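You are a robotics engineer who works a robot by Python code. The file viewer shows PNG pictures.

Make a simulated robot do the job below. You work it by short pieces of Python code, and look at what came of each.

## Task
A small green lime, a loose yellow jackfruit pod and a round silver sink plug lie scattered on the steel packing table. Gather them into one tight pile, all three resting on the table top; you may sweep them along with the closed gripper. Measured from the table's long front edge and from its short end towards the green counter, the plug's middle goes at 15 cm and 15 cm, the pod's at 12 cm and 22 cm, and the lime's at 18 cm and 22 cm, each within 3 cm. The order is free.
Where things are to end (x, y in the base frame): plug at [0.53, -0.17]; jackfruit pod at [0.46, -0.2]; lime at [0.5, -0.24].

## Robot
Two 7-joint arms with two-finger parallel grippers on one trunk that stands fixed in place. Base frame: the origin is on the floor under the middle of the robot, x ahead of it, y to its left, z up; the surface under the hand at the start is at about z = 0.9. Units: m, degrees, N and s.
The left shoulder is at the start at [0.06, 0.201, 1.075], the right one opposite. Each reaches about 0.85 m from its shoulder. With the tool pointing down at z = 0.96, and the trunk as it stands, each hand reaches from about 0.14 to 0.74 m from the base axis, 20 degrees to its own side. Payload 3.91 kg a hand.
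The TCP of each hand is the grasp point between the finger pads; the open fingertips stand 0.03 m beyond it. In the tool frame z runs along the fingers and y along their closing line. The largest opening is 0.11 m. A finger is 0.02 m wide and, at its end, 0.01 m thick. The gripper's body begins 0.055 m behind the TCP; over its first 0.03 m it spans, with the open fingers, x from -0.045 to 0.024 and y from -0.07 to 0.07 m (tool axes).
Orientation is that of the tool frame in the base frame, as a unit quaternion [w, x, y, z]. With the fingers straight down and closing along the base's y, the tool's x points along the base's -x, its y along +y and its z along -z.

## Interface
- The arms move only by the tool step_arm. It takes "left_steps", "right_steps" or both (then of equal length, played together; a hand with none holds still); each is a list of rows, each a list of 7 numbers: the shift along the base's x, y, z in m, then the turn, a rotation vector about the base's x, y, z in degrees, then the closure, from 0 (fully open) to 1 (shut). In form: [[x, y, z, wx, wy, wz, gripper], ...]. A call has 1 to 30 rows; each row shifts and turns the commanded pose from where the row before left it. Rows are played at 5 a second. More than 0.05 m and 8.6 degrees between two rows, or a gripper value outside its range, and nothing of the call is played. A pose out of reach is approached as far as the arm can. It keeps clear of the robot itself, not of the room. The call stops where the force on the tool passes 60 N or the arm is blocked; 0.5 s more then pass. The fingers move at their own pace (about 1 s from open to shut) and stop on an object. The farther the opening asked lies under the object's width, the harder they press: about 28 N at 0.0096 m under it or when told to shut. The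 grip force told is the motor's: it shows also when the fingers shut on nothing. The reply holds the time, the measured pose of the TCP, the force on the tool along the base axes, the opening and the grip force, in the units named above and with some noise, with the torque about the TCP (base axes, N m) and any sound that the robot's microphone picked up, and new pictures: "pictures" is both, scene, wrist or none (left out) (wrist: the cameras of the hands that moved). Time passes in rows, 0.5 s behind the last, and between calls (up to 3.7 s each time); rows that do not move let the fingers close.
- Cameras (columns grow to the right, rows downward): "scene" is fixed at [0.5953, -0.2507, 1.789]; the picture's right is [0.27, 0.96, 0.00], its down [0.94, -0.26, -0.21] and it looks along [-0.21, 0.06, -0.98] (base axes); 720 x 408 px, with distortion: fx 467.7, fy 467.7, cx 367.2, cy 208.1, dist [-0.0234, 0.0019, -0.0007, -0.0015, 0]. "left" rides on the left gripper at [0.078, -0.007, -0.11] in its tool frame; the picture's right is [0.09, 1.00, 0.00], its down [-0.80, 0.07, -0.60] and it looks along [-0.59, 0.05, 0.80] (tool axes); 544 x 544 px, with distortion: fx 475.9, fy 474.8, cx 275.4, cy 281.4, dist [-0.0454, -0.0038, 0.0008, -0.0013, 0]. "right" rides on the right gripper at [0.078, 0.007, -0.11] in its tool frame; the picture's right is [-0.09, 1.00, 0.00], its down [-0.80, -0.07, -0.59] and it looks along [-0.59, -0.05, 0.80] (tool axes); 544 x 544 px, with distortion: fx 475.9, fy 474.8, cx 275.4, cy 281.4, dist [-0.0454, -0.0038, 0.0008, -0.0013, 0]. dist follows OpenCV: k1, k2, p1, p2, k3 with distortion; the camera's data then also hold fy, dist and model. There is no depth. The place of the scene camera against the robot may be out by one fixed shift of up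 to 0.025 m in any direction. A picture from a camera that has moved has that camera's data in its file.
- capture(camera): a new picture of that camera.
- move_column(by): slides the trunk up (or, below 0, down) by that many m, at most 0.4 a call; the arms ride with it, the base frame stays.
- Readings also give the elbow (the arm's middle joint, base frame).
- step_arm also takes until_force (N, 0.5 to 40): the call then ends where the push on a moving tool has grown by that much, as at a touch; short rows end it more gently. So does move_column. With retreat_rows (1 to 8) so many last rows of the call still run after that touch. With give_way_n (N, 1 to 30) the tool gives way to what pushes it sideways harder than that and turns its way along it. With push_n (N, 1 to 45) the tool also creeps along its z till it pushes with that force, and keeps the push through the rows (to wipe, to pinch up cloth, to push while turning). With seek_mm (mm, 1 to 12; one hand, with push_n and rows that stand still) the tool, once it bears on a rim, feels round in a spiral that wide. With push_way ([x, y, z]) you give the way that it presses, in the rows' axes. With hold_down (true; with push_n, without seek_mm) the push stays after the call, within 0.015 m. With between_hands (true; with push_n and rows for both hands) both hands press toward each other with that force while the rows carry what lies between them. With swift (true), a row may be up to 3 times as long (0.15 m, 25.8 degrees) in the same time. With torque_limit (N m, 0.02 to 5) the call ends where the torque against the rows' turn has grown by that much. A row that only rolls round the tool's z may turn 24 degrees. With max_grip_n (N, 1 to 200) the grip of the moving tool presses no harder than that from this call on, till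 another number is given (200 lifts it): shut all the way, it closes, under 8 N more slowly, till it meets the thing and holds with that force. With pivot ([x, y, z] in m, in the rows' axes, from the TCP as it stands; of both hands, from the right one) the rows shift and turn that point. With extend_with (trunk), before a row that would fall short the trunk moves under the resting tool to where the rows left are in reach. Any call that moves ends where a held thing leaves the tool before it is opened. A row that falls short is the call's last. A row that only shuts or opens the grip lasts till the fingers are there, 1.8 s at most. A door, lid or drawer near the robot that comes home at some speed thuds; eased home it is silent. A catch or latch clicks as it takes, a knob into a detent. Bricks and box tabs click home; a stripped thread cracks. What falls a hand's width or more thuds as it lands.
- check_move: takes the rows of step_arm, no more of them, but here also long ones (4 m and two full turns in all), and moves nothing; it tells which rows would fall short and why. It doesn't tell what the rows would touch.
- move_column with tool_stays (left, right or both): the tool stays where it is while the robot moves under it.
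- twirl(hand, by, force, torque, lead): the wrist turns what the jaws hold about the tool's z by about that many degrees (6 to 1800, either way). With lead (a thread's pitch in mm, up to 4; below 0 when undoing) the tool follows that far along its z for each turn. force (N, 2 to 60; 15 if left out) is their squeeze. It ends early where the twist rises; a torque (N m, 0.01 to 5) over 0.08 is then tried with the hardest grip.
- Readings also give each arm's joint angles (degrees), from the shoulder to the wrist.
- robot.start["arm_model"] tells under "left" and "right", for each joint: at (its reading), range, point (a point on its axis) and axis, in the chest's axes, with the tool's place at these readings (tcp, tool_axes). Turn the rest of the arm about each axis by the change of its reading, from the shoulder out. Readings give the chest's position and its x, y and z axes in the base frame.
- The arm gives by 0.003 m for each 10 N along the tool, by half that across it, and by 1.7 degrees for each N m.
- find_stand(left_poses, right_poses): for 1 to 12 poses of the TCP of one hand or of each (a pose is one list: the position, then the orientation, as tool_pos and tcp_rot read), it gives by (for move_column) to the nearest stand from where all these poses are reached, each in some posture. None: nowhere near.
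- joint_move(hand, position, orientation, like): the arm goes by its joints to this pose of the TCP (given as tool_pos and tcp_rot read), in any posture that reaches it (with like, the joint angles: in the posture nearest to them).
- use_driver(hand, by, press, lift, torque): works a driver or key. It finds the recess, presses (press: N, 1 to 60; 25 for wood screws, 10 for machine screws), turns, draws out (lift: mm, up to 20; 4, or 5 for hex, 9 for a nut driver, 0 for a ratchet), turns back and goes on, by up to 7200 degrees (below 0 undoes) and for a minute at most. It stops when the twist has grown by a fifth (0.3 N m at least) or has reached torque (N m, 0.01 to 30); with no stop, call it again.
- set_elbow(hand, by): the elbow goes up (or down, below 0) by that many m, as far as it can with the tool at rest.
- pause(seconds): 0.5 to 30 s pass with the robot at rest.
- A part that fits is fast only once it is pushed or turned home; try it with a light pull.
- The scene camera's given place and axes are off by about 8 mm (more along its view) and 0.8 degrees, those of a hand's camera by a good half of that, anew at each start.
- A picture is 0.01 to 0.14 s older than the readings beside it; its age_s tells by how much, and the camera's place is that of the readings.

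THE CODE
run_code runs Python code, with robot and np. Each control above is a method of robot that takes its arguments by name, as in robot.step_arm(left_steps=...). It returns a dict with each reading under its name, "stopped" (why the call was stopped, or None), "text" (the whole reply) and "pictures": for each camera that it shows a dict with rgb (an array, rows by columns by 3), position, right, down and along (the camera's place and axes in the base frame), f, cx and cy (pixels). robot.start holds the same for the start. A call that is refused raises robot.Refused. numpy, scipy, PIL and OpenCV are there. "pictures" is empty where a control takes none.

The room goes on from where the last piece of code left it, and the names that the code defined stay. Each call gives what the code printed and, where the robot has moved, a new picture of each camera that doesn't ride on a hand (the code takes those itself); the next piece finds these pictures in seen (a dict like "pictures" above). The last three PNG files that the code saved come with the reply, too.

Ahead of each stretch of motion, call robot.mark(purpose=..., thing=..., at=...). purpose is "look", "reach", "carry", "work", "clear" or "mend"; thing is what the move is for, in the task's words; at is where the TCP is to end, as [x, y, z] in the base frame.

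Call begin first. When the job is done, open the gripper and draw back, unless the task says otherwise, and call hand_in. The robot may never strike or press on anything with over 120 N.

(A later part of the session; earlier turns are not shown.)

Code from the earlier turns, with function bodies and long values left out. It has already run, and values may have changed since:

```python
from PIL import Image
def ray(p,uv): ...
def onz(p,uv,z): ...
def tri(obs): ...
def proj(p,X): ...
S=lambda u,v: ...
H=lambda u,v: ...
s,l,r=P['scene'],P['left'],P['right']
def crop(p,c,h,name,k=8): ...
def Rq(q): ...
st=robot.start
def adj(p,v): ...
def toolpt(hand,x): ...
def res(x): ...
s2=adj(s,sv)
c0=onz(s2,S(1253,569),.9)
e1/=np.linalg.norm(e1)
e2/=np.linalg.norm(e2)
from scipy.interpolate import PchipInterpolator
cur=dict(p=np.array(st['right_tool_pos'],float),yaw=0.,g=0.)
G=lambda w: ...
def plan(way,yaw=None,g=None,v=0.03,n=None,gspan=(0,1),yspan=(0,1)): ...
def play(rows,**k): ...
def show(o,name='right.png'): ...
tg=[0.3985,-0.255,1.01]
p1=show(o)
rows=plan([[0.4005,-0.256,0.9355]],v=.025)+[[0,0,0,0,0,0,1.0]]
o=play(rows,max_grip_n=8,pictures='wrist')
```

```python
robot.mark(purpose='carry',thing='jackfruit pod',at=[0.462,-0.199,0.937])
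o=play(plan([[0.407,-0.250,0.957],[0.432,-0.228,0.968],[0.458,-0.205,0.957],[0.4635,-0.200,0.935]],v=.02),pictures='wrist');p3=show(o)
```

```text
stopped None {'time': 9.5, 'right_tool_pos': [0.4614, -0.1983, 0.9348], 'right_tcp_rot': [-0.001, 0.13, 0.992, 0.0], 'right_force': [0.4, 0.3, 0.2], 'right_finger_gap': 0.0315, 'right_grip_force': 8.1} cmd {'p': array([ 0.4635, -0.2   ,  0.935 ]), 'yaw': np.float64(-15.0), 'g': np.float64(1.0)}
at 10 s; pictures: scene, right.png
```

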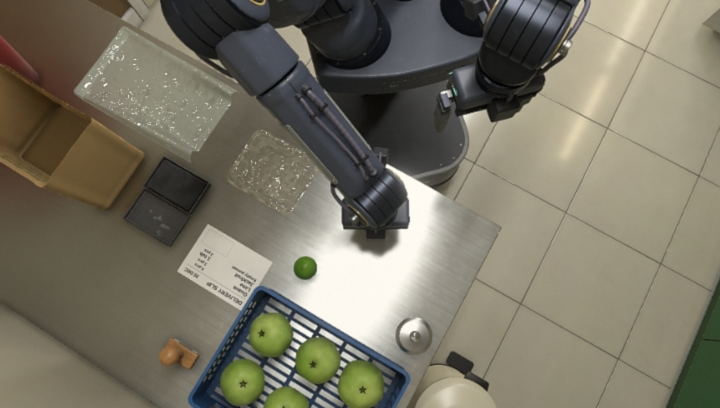

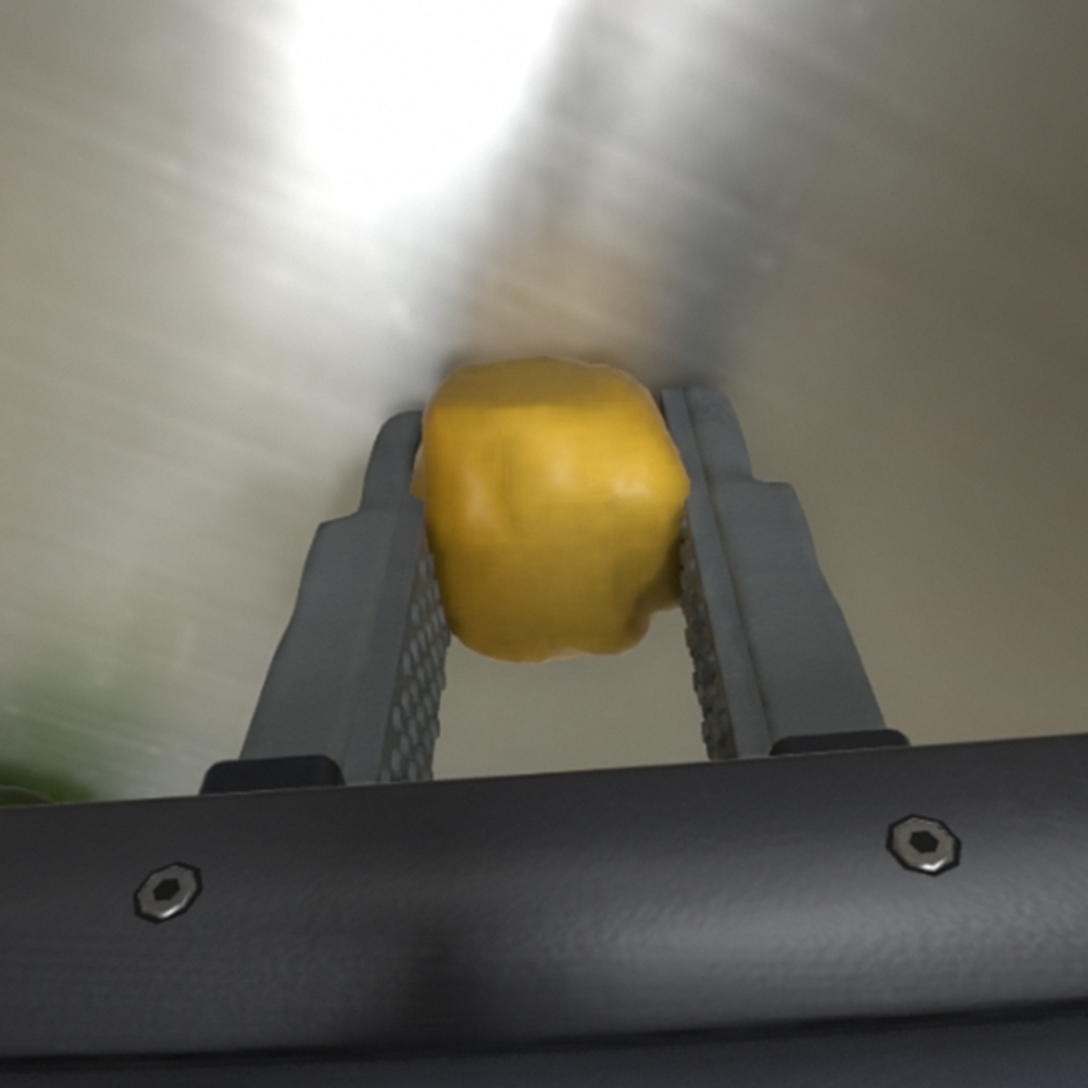

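```python
robot.mark(purpose='clear',thing='jackfruit pod',at=[0.463,-0.2,0.985])
o=play([[0,0,0,0,0,0,G(.068)]])
robot.mark(purpose='reach',thing='lime',at=[0.511,-0.3435,0.937])
o=play(plan([[0.4637,-0.2005,0.985],[0.485,-0.262,1.015],[0.512,-0.344,1.0]],yaw=-45,yspan=(.25,1),v=.035),pictures='wrist');p4=show(o)
```

```text
stopped None {'time': 10.3, 'right_tool_pos': [0.4617, -0.1993, 0.936], 'right_tcp_rot': [-0.001, 0.131, 0.991, 0.001], 'right_force': [1.1, 0.2, 0.4], 'right_finger_gap': 0.0676, 'right_grip_force': 0.1} cmd {'p': array([ 0.4635, -0.2   ,  0.935 ]), 'yaw': np.float64(-15.0), 'g': np.float64(0.3818181818181817)}
stopped None {'time': 12.5, 'right_tool_pos': [0.5097, -0.3441, 1.0019], 'right_tcp_rot': [-0.001, 0.384, 0.924, -0.001], 'right_force': [0.5, -0.2, 0.0], 'right_finger_gap': 0.0676, 'right_grip_force': 0.1} cmd {'p': array([ 0.512, -0.344,  1.   ]), 'yaw': np.float64(-45.0), 'g': np.float64(0.3818181818181817)}
at 13 s; pictures: scene, right.png
```

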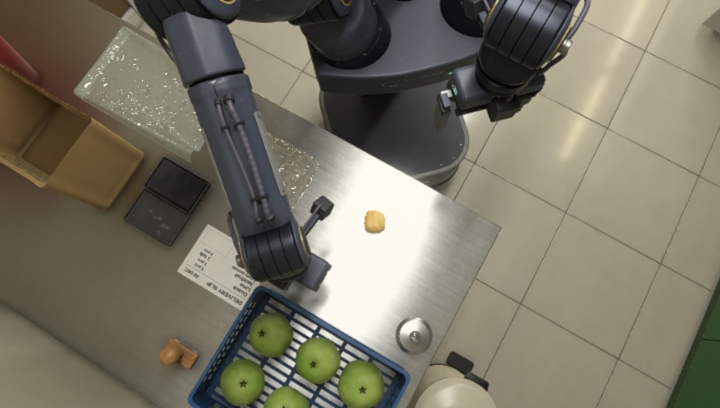

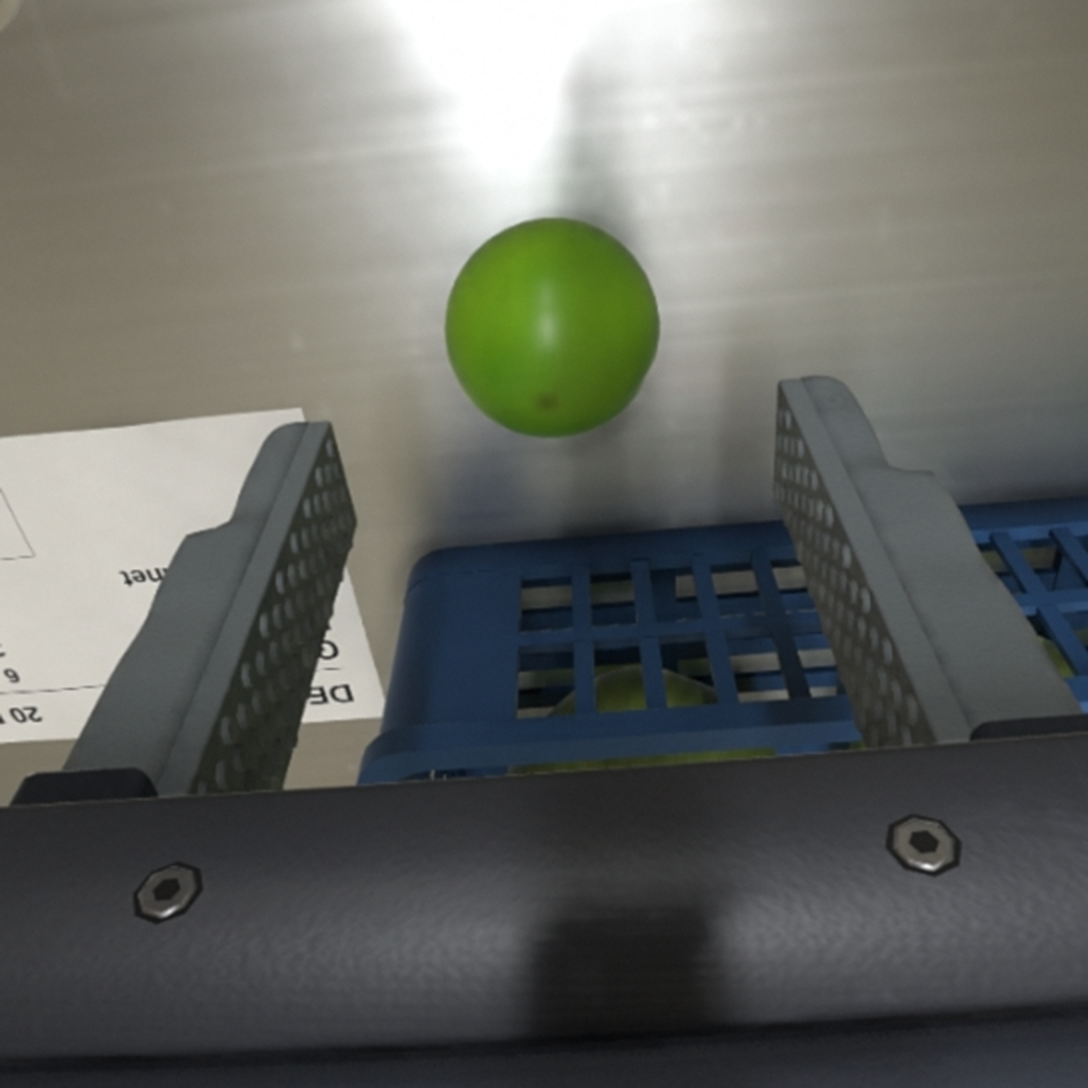

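```python
L=onz(p4,H(552,327),.9215);print('lime',L,'pod',onz(s2,(374.5,221.5),.92))
assert np.linalg.norm(L[:2]-[.511,-.3435])<.006
robot.mark(purpose='reach',thing='lime',at=[0.511,-0.3435,0.937])
o=play(plan([[0.5125,-0.3435,0.936]],v=.025)+[[0,0,0,0,0,0,1.0]],max_grip_n=8,pictures='wrist');p5=show(o)
```

```text
lime [ 0.5105 -0.3439  0.9215] pod [ 0.4595 -0.1965  0.92  ]
stopped None {'time': 16.0, 'right_tool_pos': [0.5123, -0.3415, 0.9368], 'right_tcp_rot': [0.002, 0.385, 0.923, 0.002], 'right_force': [-0.2, 0.4, -0.8], 'right_finger_gap': 0.041, 'right_grip_force': 5.6} cmd {'p': array([ 0.5125, -0.3435,  0.936 ]), 'yaw': np.float64(-45.0), 'g': np.float64(1.0)}
at 16 s; pictures: scene, right.png
```

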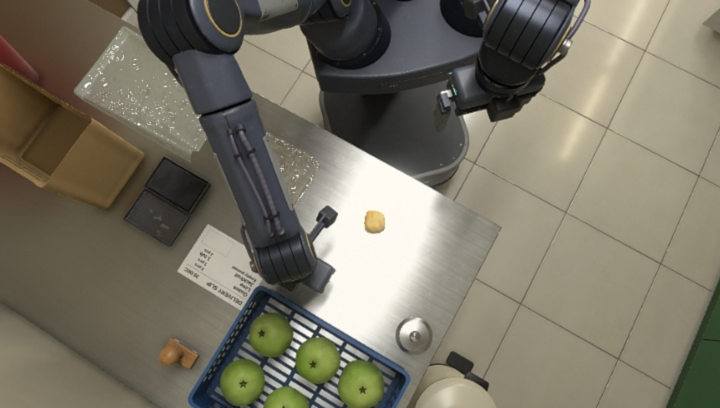

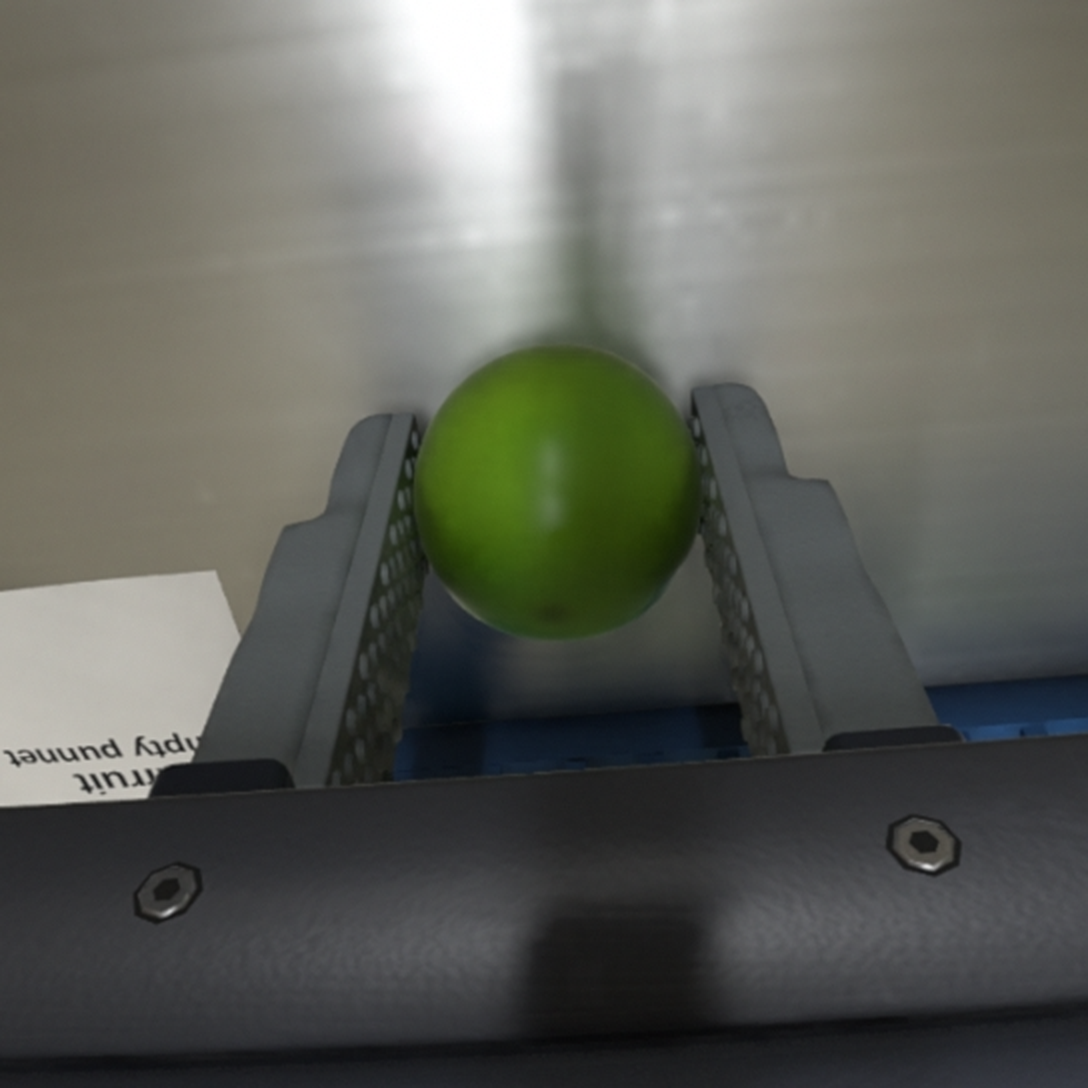

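```python
robot.mark(purpose='carry',thing='lime',at=[0.498,-0.237,0.936])
o=play(plan([[0.510,-0.334,0.957],[0.505,-0.292,0.968],[0.500,-0.246,0.956],[0.499,-0.2375,0.9358]],v=.02),pictures='wrist');p6=show(o)
```

```text
stopped None {'time': 18.6, 'right_tool_pos': [0.4982, -0.2367, 0.9372], 'right_tcp_rot': [0.002, 0.384, 0.923, 0.001], 'right_force': [-0.4, -0.5, 0.1], 'right_finger_gap': 0.0409, 'right_grip_force': 5.0} cmd {'p': array([ 0.499 , -0.2375,  0.9358]), 'yaw': np.float64(-45.0), 'g': np.float64(1.0)}
at 19 s; pictures: scene, right.png
```

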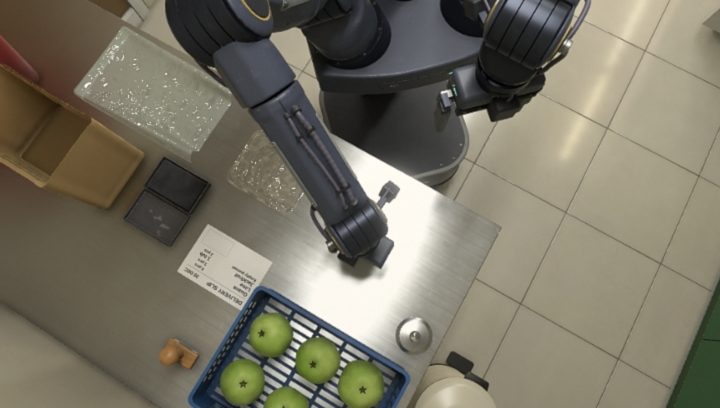

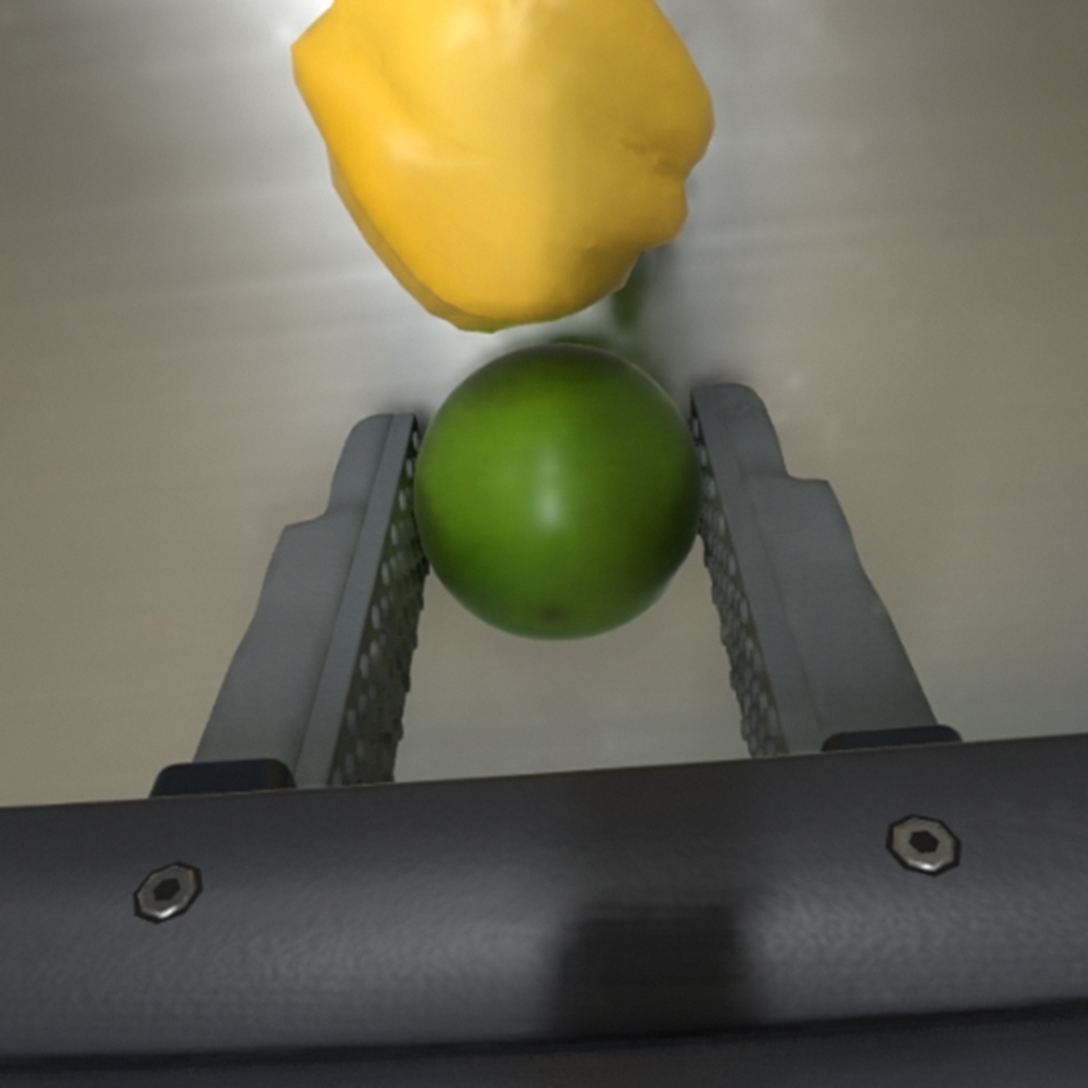

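```python
robot.mark(purpose='clear',thing='lime',at=[0.498,-0.237,0.985])
o=play([[0,0,-0.0005,0,0,0,G(.046)],[0,0,0,0,0,0,G(.06)]])
robot.mark(purpose='reach',thing='sink plug',at=[0.682,-0.181,0.94])
o=play(plan([[0.4995,-0.2373,0.982],[0.58,-0.208,1.012],[0.682,-0.181,0.995]],v=.035),pictures='wrist');p7=show(o)
```

```text
stopped None {'time': 19.7, 'right_tool_pos': [0.498, -0.2369, 0.9378], 'right_tcp_rot': [-0.001, 0.385, 0.923, 0.001], 'right_force': [0.2, -0.6, -0.6], 'right_finger_gap': 0.0599, 'right_grip_force': 0.0} cmd {'p': array([ 0.499 , -0.2375,  0.9353]), 'yaw': np.float64(-45.0), 'g': np.float64(0.4545454545454546)}
stopped None {'time': 22.4, 'right_tool_pos': [0.6792, -0.1787, 0.9956], 'right_tcp_rot': [-0.001, 0.385, 0.923, 0.001], 'right_force': [0.6, 0.9, -0.2], 'right_finger_gap': 0.0599, 'right_grip_force': 0.0} cmd {'p': array([ 0.682, -0.181,  0.995]), 'yaw': np.float64(-45.0), 'g': np.float64(0.4545454545454546)}
at 22 s; pictures: scene, right.png
```

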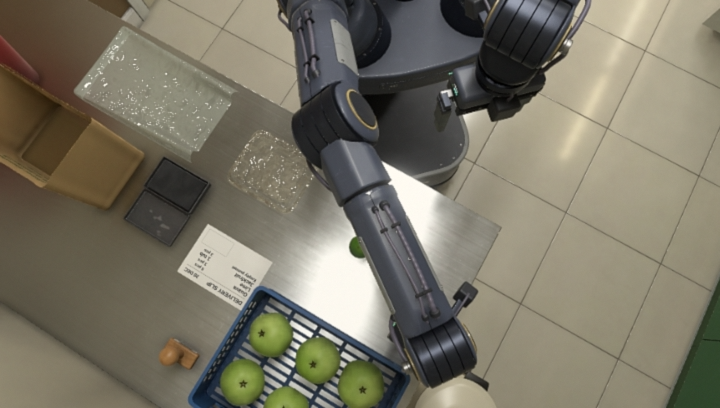

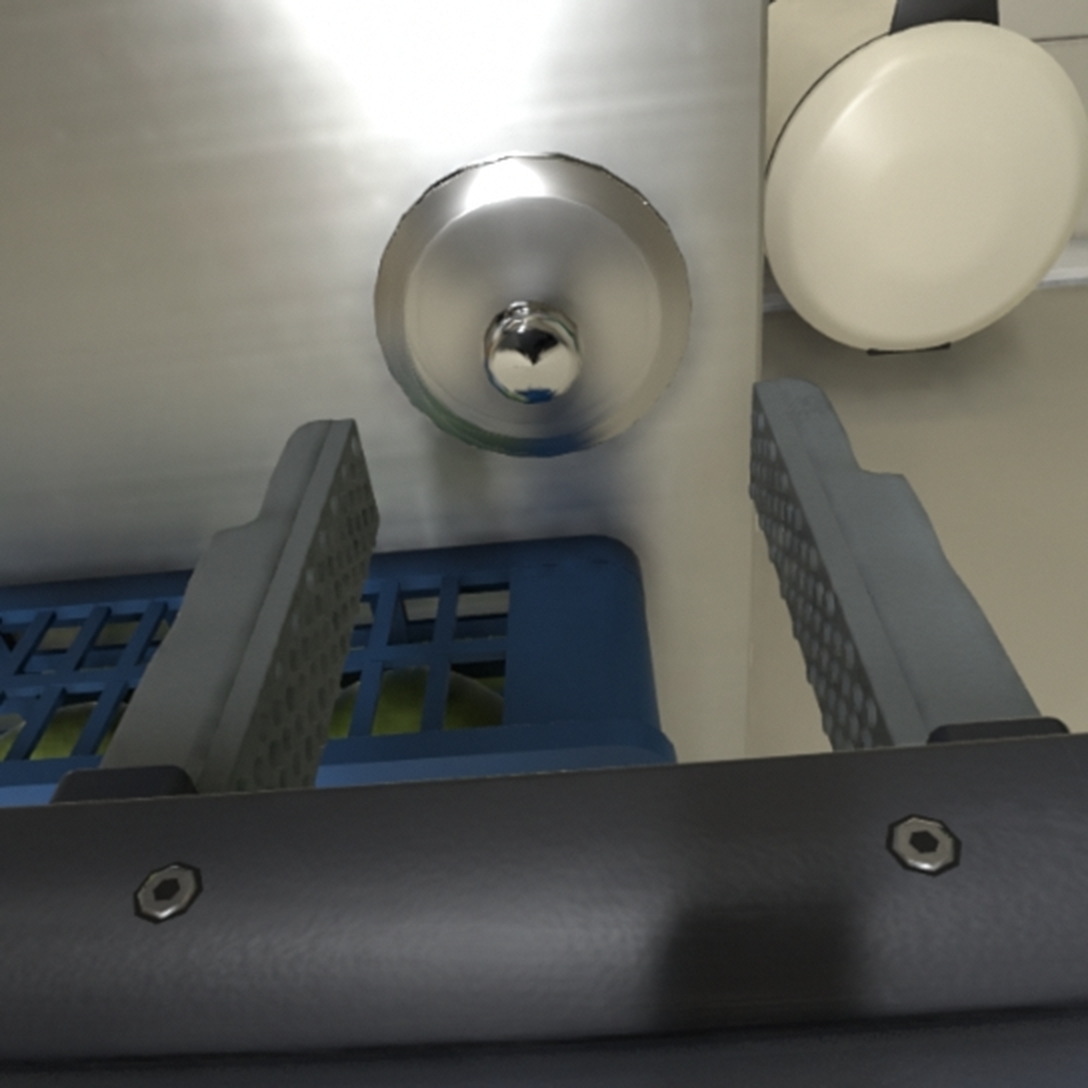

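```python
crop(p7,(266,155),90,'a.png',6)
rim=[(374,300),(384,248),(420,195),(470,164),(533,152),(600,168),(650,203),(682,255),(691,305),(680,360),(640,418),(590,448),(538,457),(470,444),(415,404),(385,358)]
def circ(Q):
    A=np.c_[2*Q[:,:2],np.ones(len(Q))];c=np.linalg.lstsq(A,(Q[:,:2]**2).sum(1),rcond=None)[0];return c[:2],np.sqrt(c[2]+c[:2]@c[:2])
inner=[(404,315),(425,245),(480,207),(540,197),(610,220),(650,265),(662,320),(640,385),(540,438),(440,395)]
for z in(.9,.903,.906,.91,.914):
    print(z,circ(np.array([onz(p7,H(*u),z) for u in rim])),circ(np.array([onz(p7,H(*u),z) for u in inner])))
for z in(.915,.92,.925,.93):
    a=onz(p7,H(485,357),z);b=onz(p7,H(581,357),z);print(z,(a+b)/2,np.linalg.norm(a-b))
print(tri([(p7,H(533,357)),(s2,(374+41.3-.5,296+40.5-.5))]),tri([(p7,H(533,306)),(s2,(374+40.1-.5,296+40.1-.5))]))
```

```text
0.9 (array([ 0.6807, -0.1857]), np.float64(0.03595549070706424)) (array([ 0.6818, -0.1868]), np.float64(0.029091102636646465))
0.903 (array([ 0.68  , -0.1847]), np.float64(0.035431612746297095)) (array([ 0.6811, -0.1858]), np.float64(0.02866724004359705))
0.906 (array([ 0.6793, -0.1838]), np.float64(0.03490773478552705)) (array([ 0.6804, -0.1849]), np.float64(0.028243377450539495))
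0.91 (array([ 0.6783, -0.1825]), np.float64(0.034209230837848485)) (array([ 0.6794, -0.1835]), np.float64(0.02767822732647162))
0.914 (array([ 0.6773, -0.1812]), np.float64(0.033510726890163815)) (array([ 0.6784, -0.1822]), np.float64(0.027113077202401106))
0.915 [ 0.6826 -0.1876  0.915 ] 0.020670222349355477
0.92 [ 0.6812 -0.1858  0.92  ] 0.020128833602646248
0.925 [ 0.6799 -0.184   0.925 ] 0.019587444855937143
0.93 [ 0.6785 -0.1822  0.93  ] 0.019046056109227914
(array([ 0.6799, -0.1815,  0.9303]), [0.0016, 0.0016]) (array([ 0.68  , -0.1815,  0.9035]), [0.0021, 0.0021])
at 22 s; pictures: a.png
```

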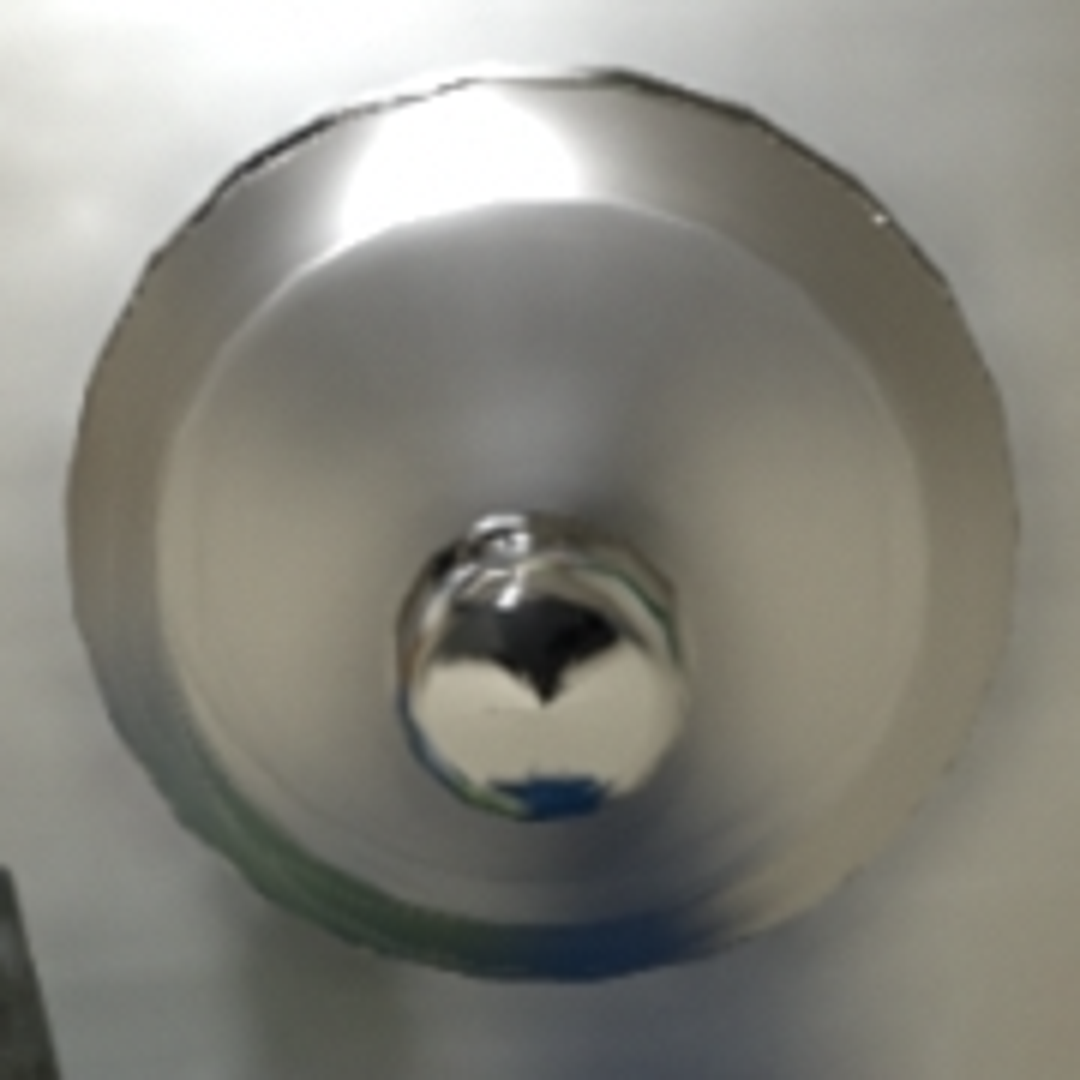

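```python
robot.mark(purpose='reach',thing='sink plug',at=[0.680,-0.1843,0.945])
o=play(plan([[0.6818,-0.1858,0.9435]],g=G(.04),v=.02)+[[0,0,0,0,0,0,1.0]],max_grip_n=15,pictures='wrist');p8=show(o)
```

```text
stopped None {'time': 25.3, 'right_tool_pos': [0.6805, -0.1851, 0.9448], 'right_tcp_rot': [0.0, 0.384, 0.923, 0.002], 'right_force': [0.4, 0.7, 1.0], 'right_finger_gap': 0.0189, 'right_grip_force': 12.9} cmd {'p': array([ 0.6818, -0.1858,  0.9435]), 'yaw': np.float64(-45.0), 'g': np.float64(1.0)}
at 25 s; pictures: scene, right.png
```

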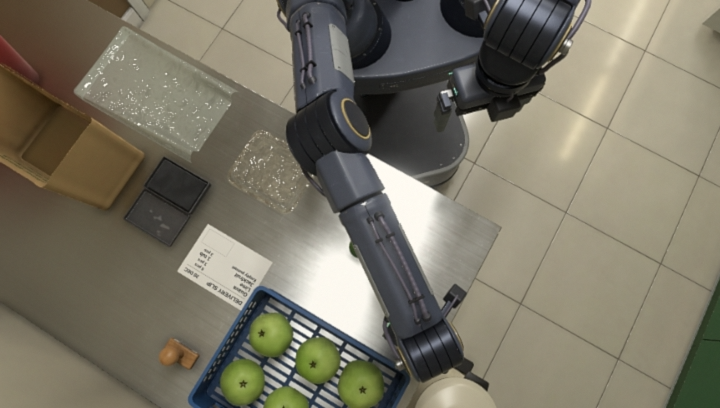

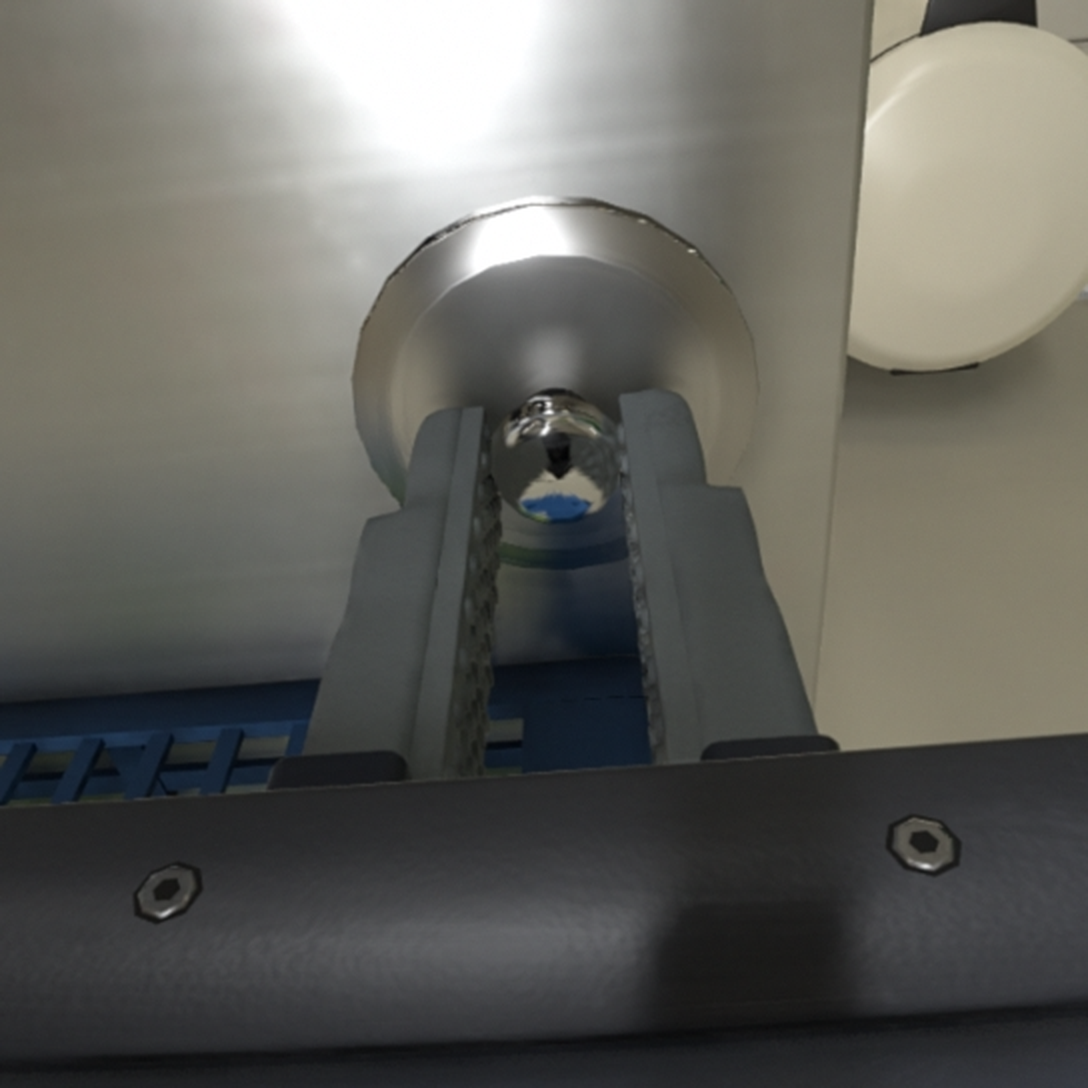

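```python
robot.mark(purpose='carry',thing='sink plug',at=[0.526,-0.175,0.944])
o=play(plan([[0.670,-0.184,0.962],[0.605,-0.178,0.972],[0.538,-0.174,0.961],[0.526,-0.175,0.943]],v=.024),pictures='wrist');p9=show(o)
```

```text
stopped None {'time': 28.0, 'right_tool_pos': [0.5264, -0.1754, 0.9444], 'right_tcp_rot': [0.001, 0.384, 0.923, 0.002], 'right_force': [2.5, 0.5, 3.0], 'right_finger_gap': 0.0189, 'right_grip_force': 13.8} cmd {'p': array([ 0.526, -0.175,  0.943]), 'yaw': np.float64(-45.0), 'g': np.float64(1.0)}
at 28 s; pictures: scene, right.png
```

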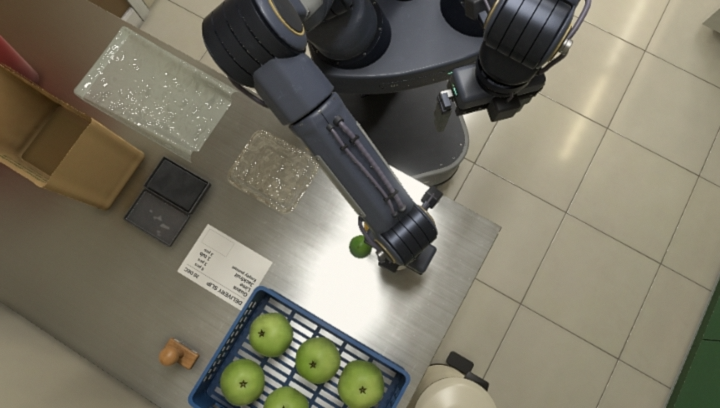

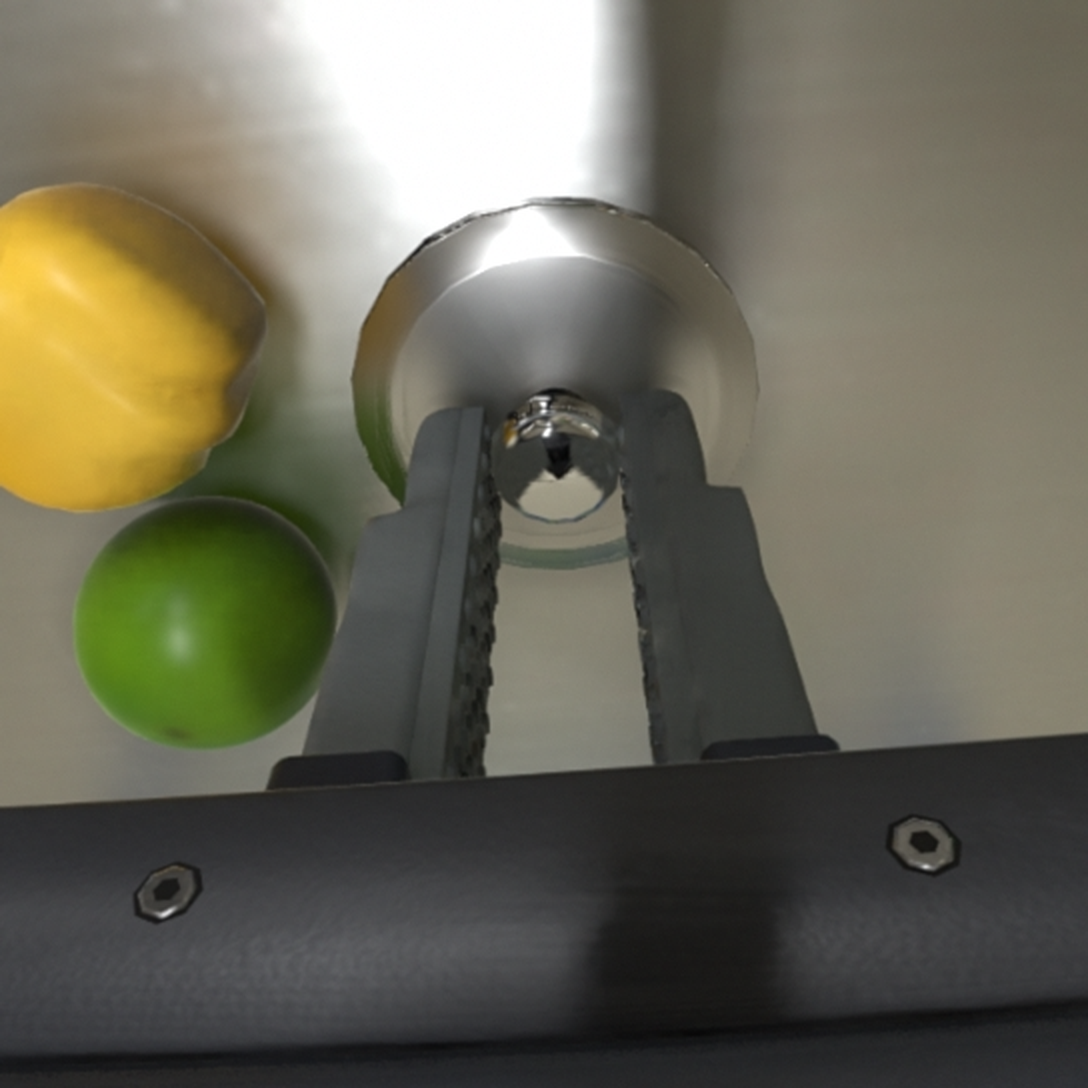

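```python
robot.mark(purpose='clear',thing='sink plug',at=[0.44,-0.33,1.11])
o=play([[0,0,0,0,0,0,G(.038)]])
o=play(plan([[0.525,-0.176,1.0],[0.44,-0.33,1.11]],g=0,gspan=(.3,.9),v=.04),pictures='both');p10=show(o)
sf=o['pictures']['scene'];crop(sf,(378,240),50,'a.png',10)
Image.fromarray(sf['rgb']).resize((1800,1020),Image.LANCZOS).save('scene.png')
```

```text
stopped None {'time': 28.8, 'right_tool_pos': [0.5236, -0.1743, 0.944], 'right_tcp_rot': [0.0, 0.384, 0.923, 0.002], 'right_force': [0.1, -0.1, 0.1], 'right_finger_gap': 0.0382, 'right_grip_force': 0.1} cmd {'p': array([ 0.526, -0.175,  0.943]), 'yaw': np.float64(-45.0), 'g': np.float64(0.6545454545454545)}
stopped None {'time': 31.2, 'right_tool_pos': [0.4395, -0.3303, 1.1101], 'right_tcp_rot': [-0.003, 0.385, 0.923, 0.001], 'right_force': [-0.3, -0.1, -1.2], 'right_finger_gap': 0.1094, 'right_grip_force': 0.1} cmd {'p': array([ 0.44, -0.33,  1.11]), 'yaw': np.float64(-45.0), 'g': np.float64(0.0)}
at 31 s; pictures: scene, right.png, a.png, scene.png
```

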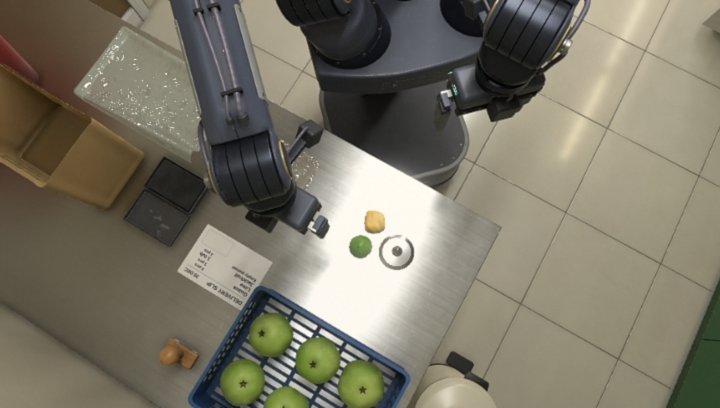

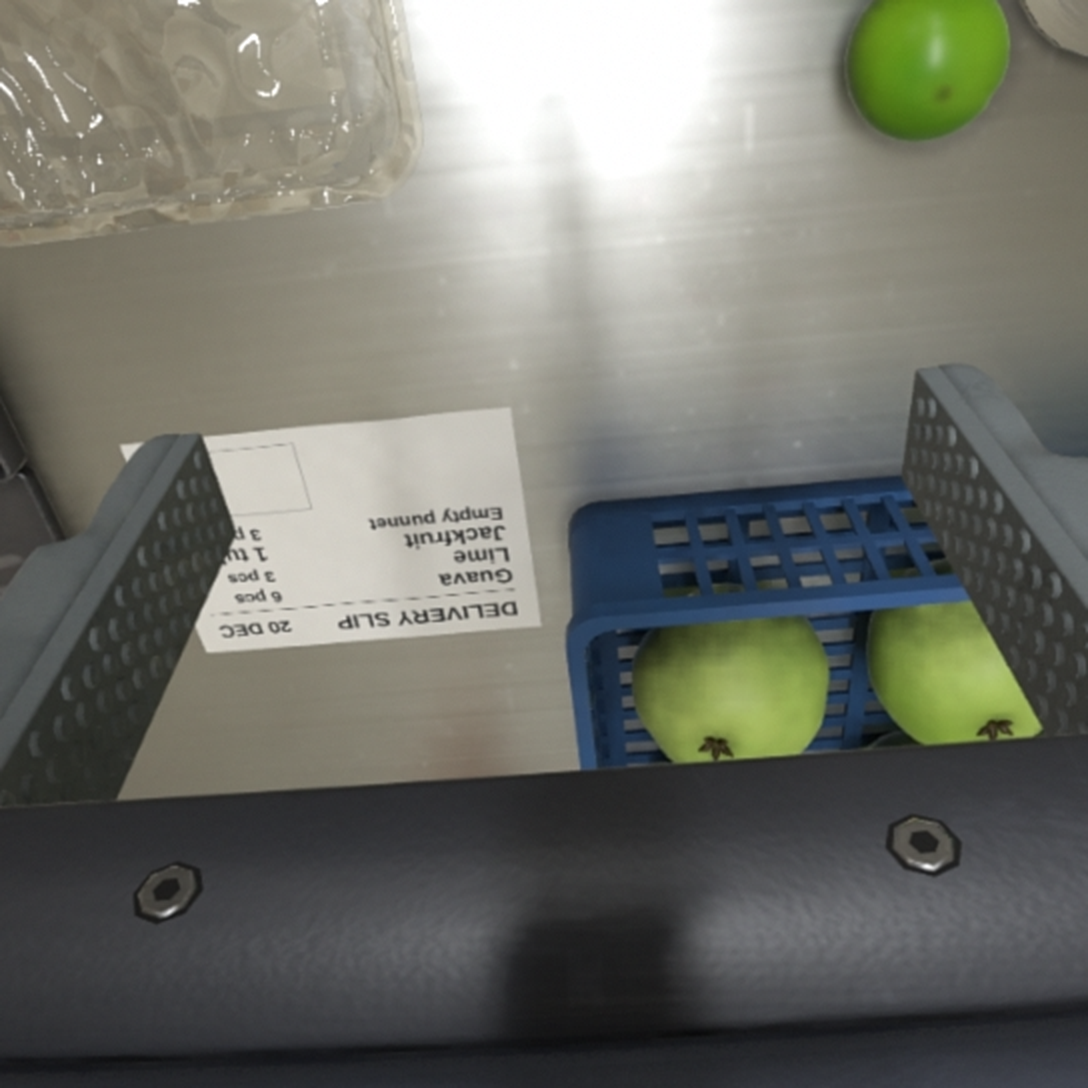

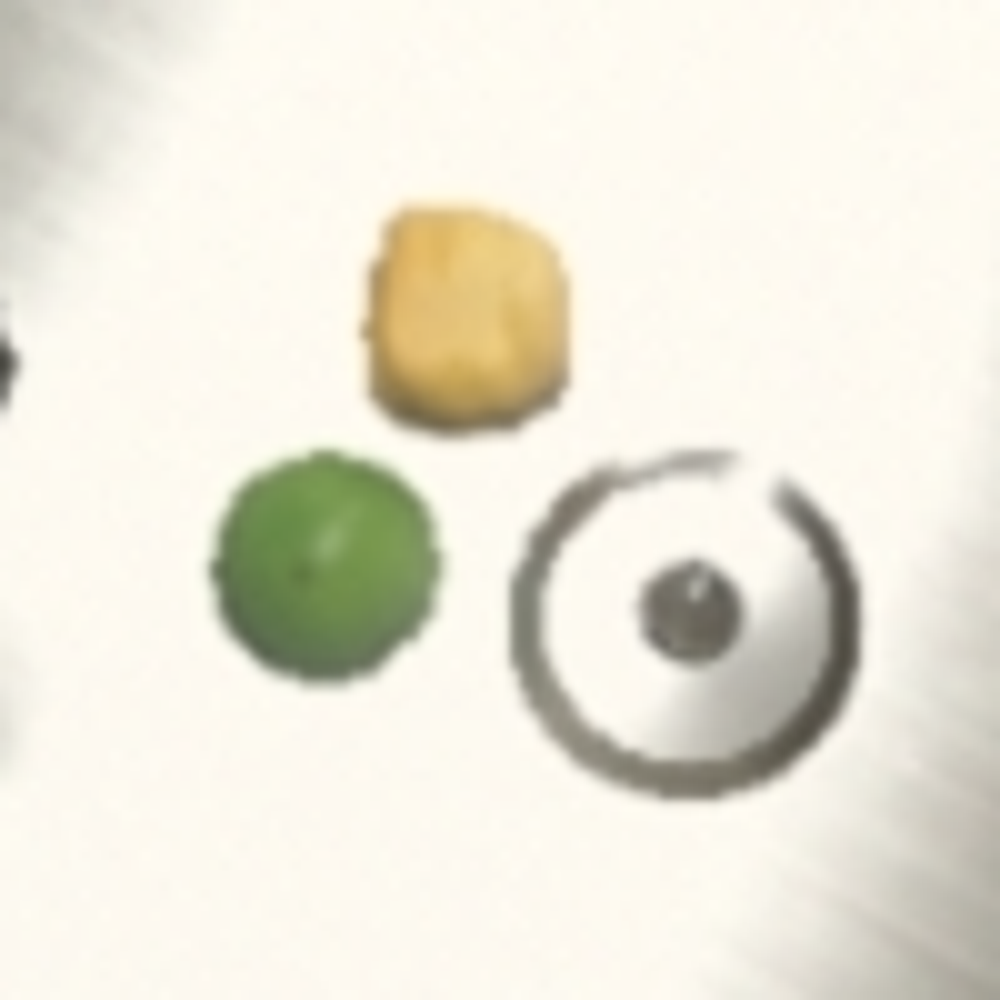

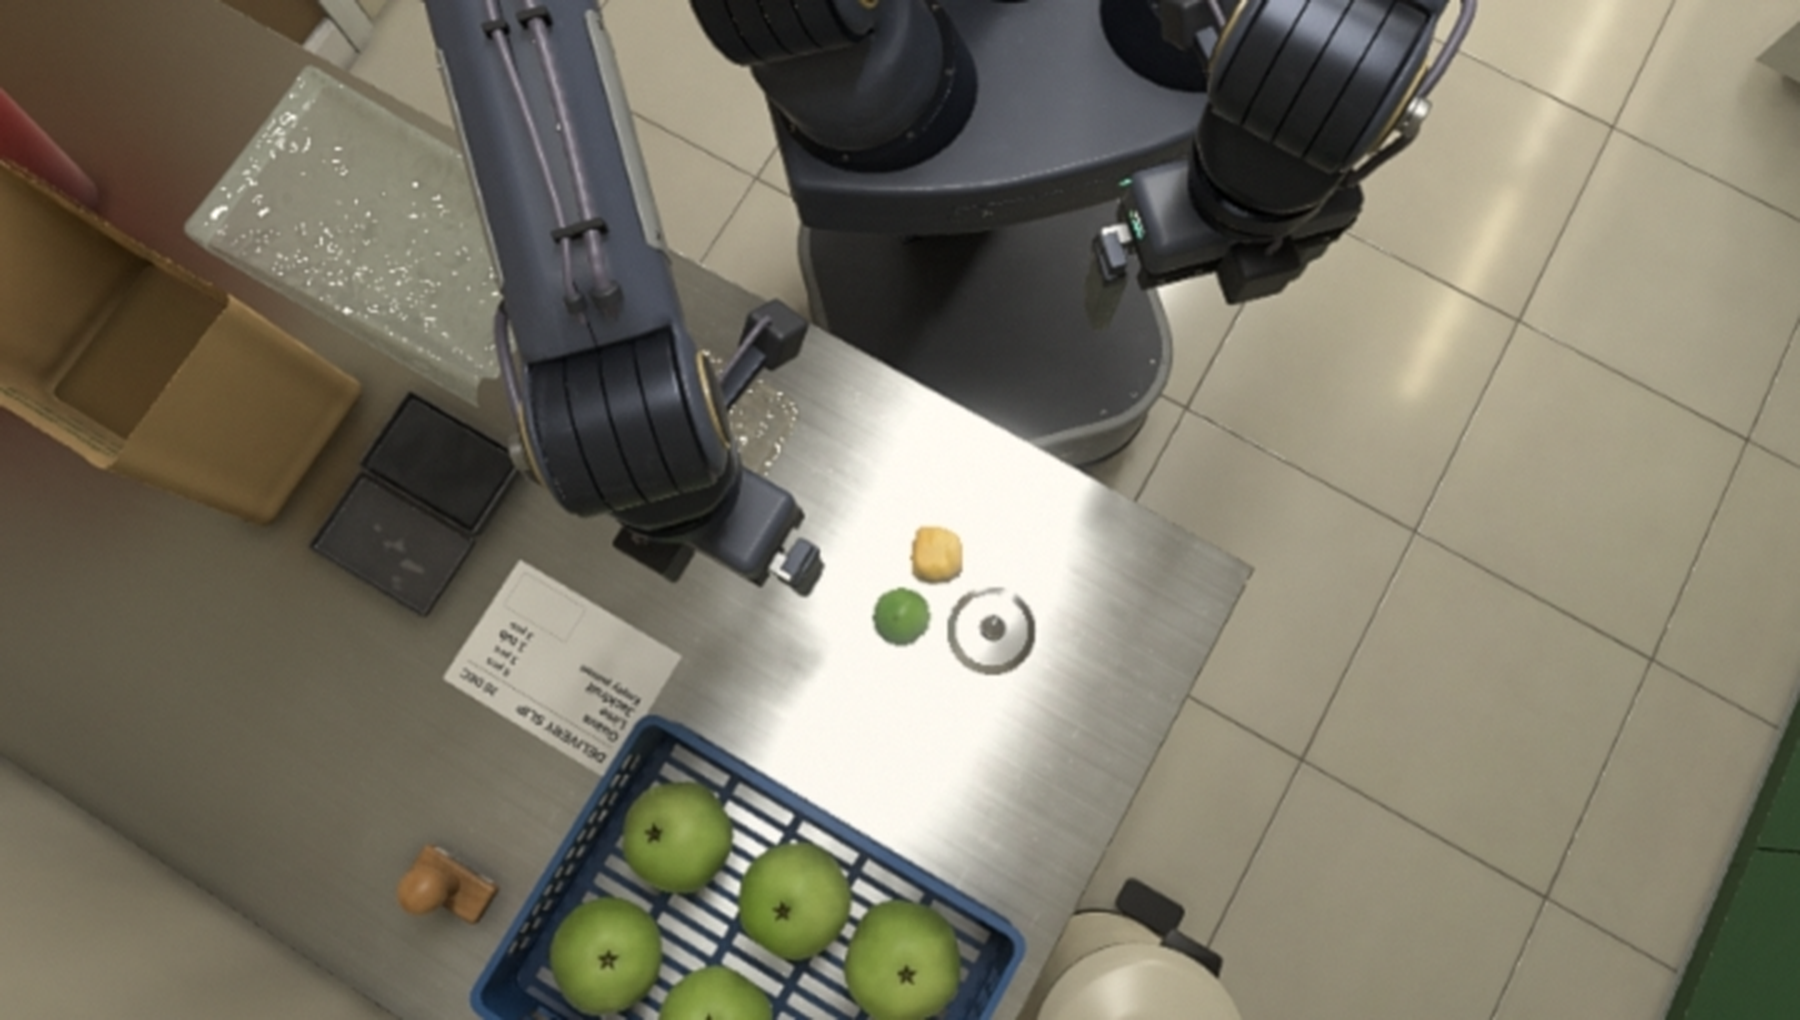

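```python
for n,(u,v),z,g in(('plug',(686,625),.903,(.53,-.17)),('pod',(468,320),.922,(.46,-.2)),('lime',(326,568),.921,(.5,-.24))):
    X=onz(s2,(328+u/10-.5,190+v/10-.5),z)
    print(n,X,'from front/short edge',round((X-c0)@e2,3),round((X-c0)@e1,3),'err',round(np.linalg.norm(X[:2]-g),4))
```

```text
plug [ 0.5243 -0.1707  0.903 ] from front/short edge 0.145 0.153 err 0.0057
pod [ 0.4597 -0.1969  0.922 ] from front/short edge 0.118 0.217 err 0.0031
lime [ 0.4986 -0.2349  0.921 ] from front/short edge 0.172 0.216 err 0.0053
at 31 s; pictures: none, as the robot has not moved
```

Request:
hand_in()

```text
Handed in.
```

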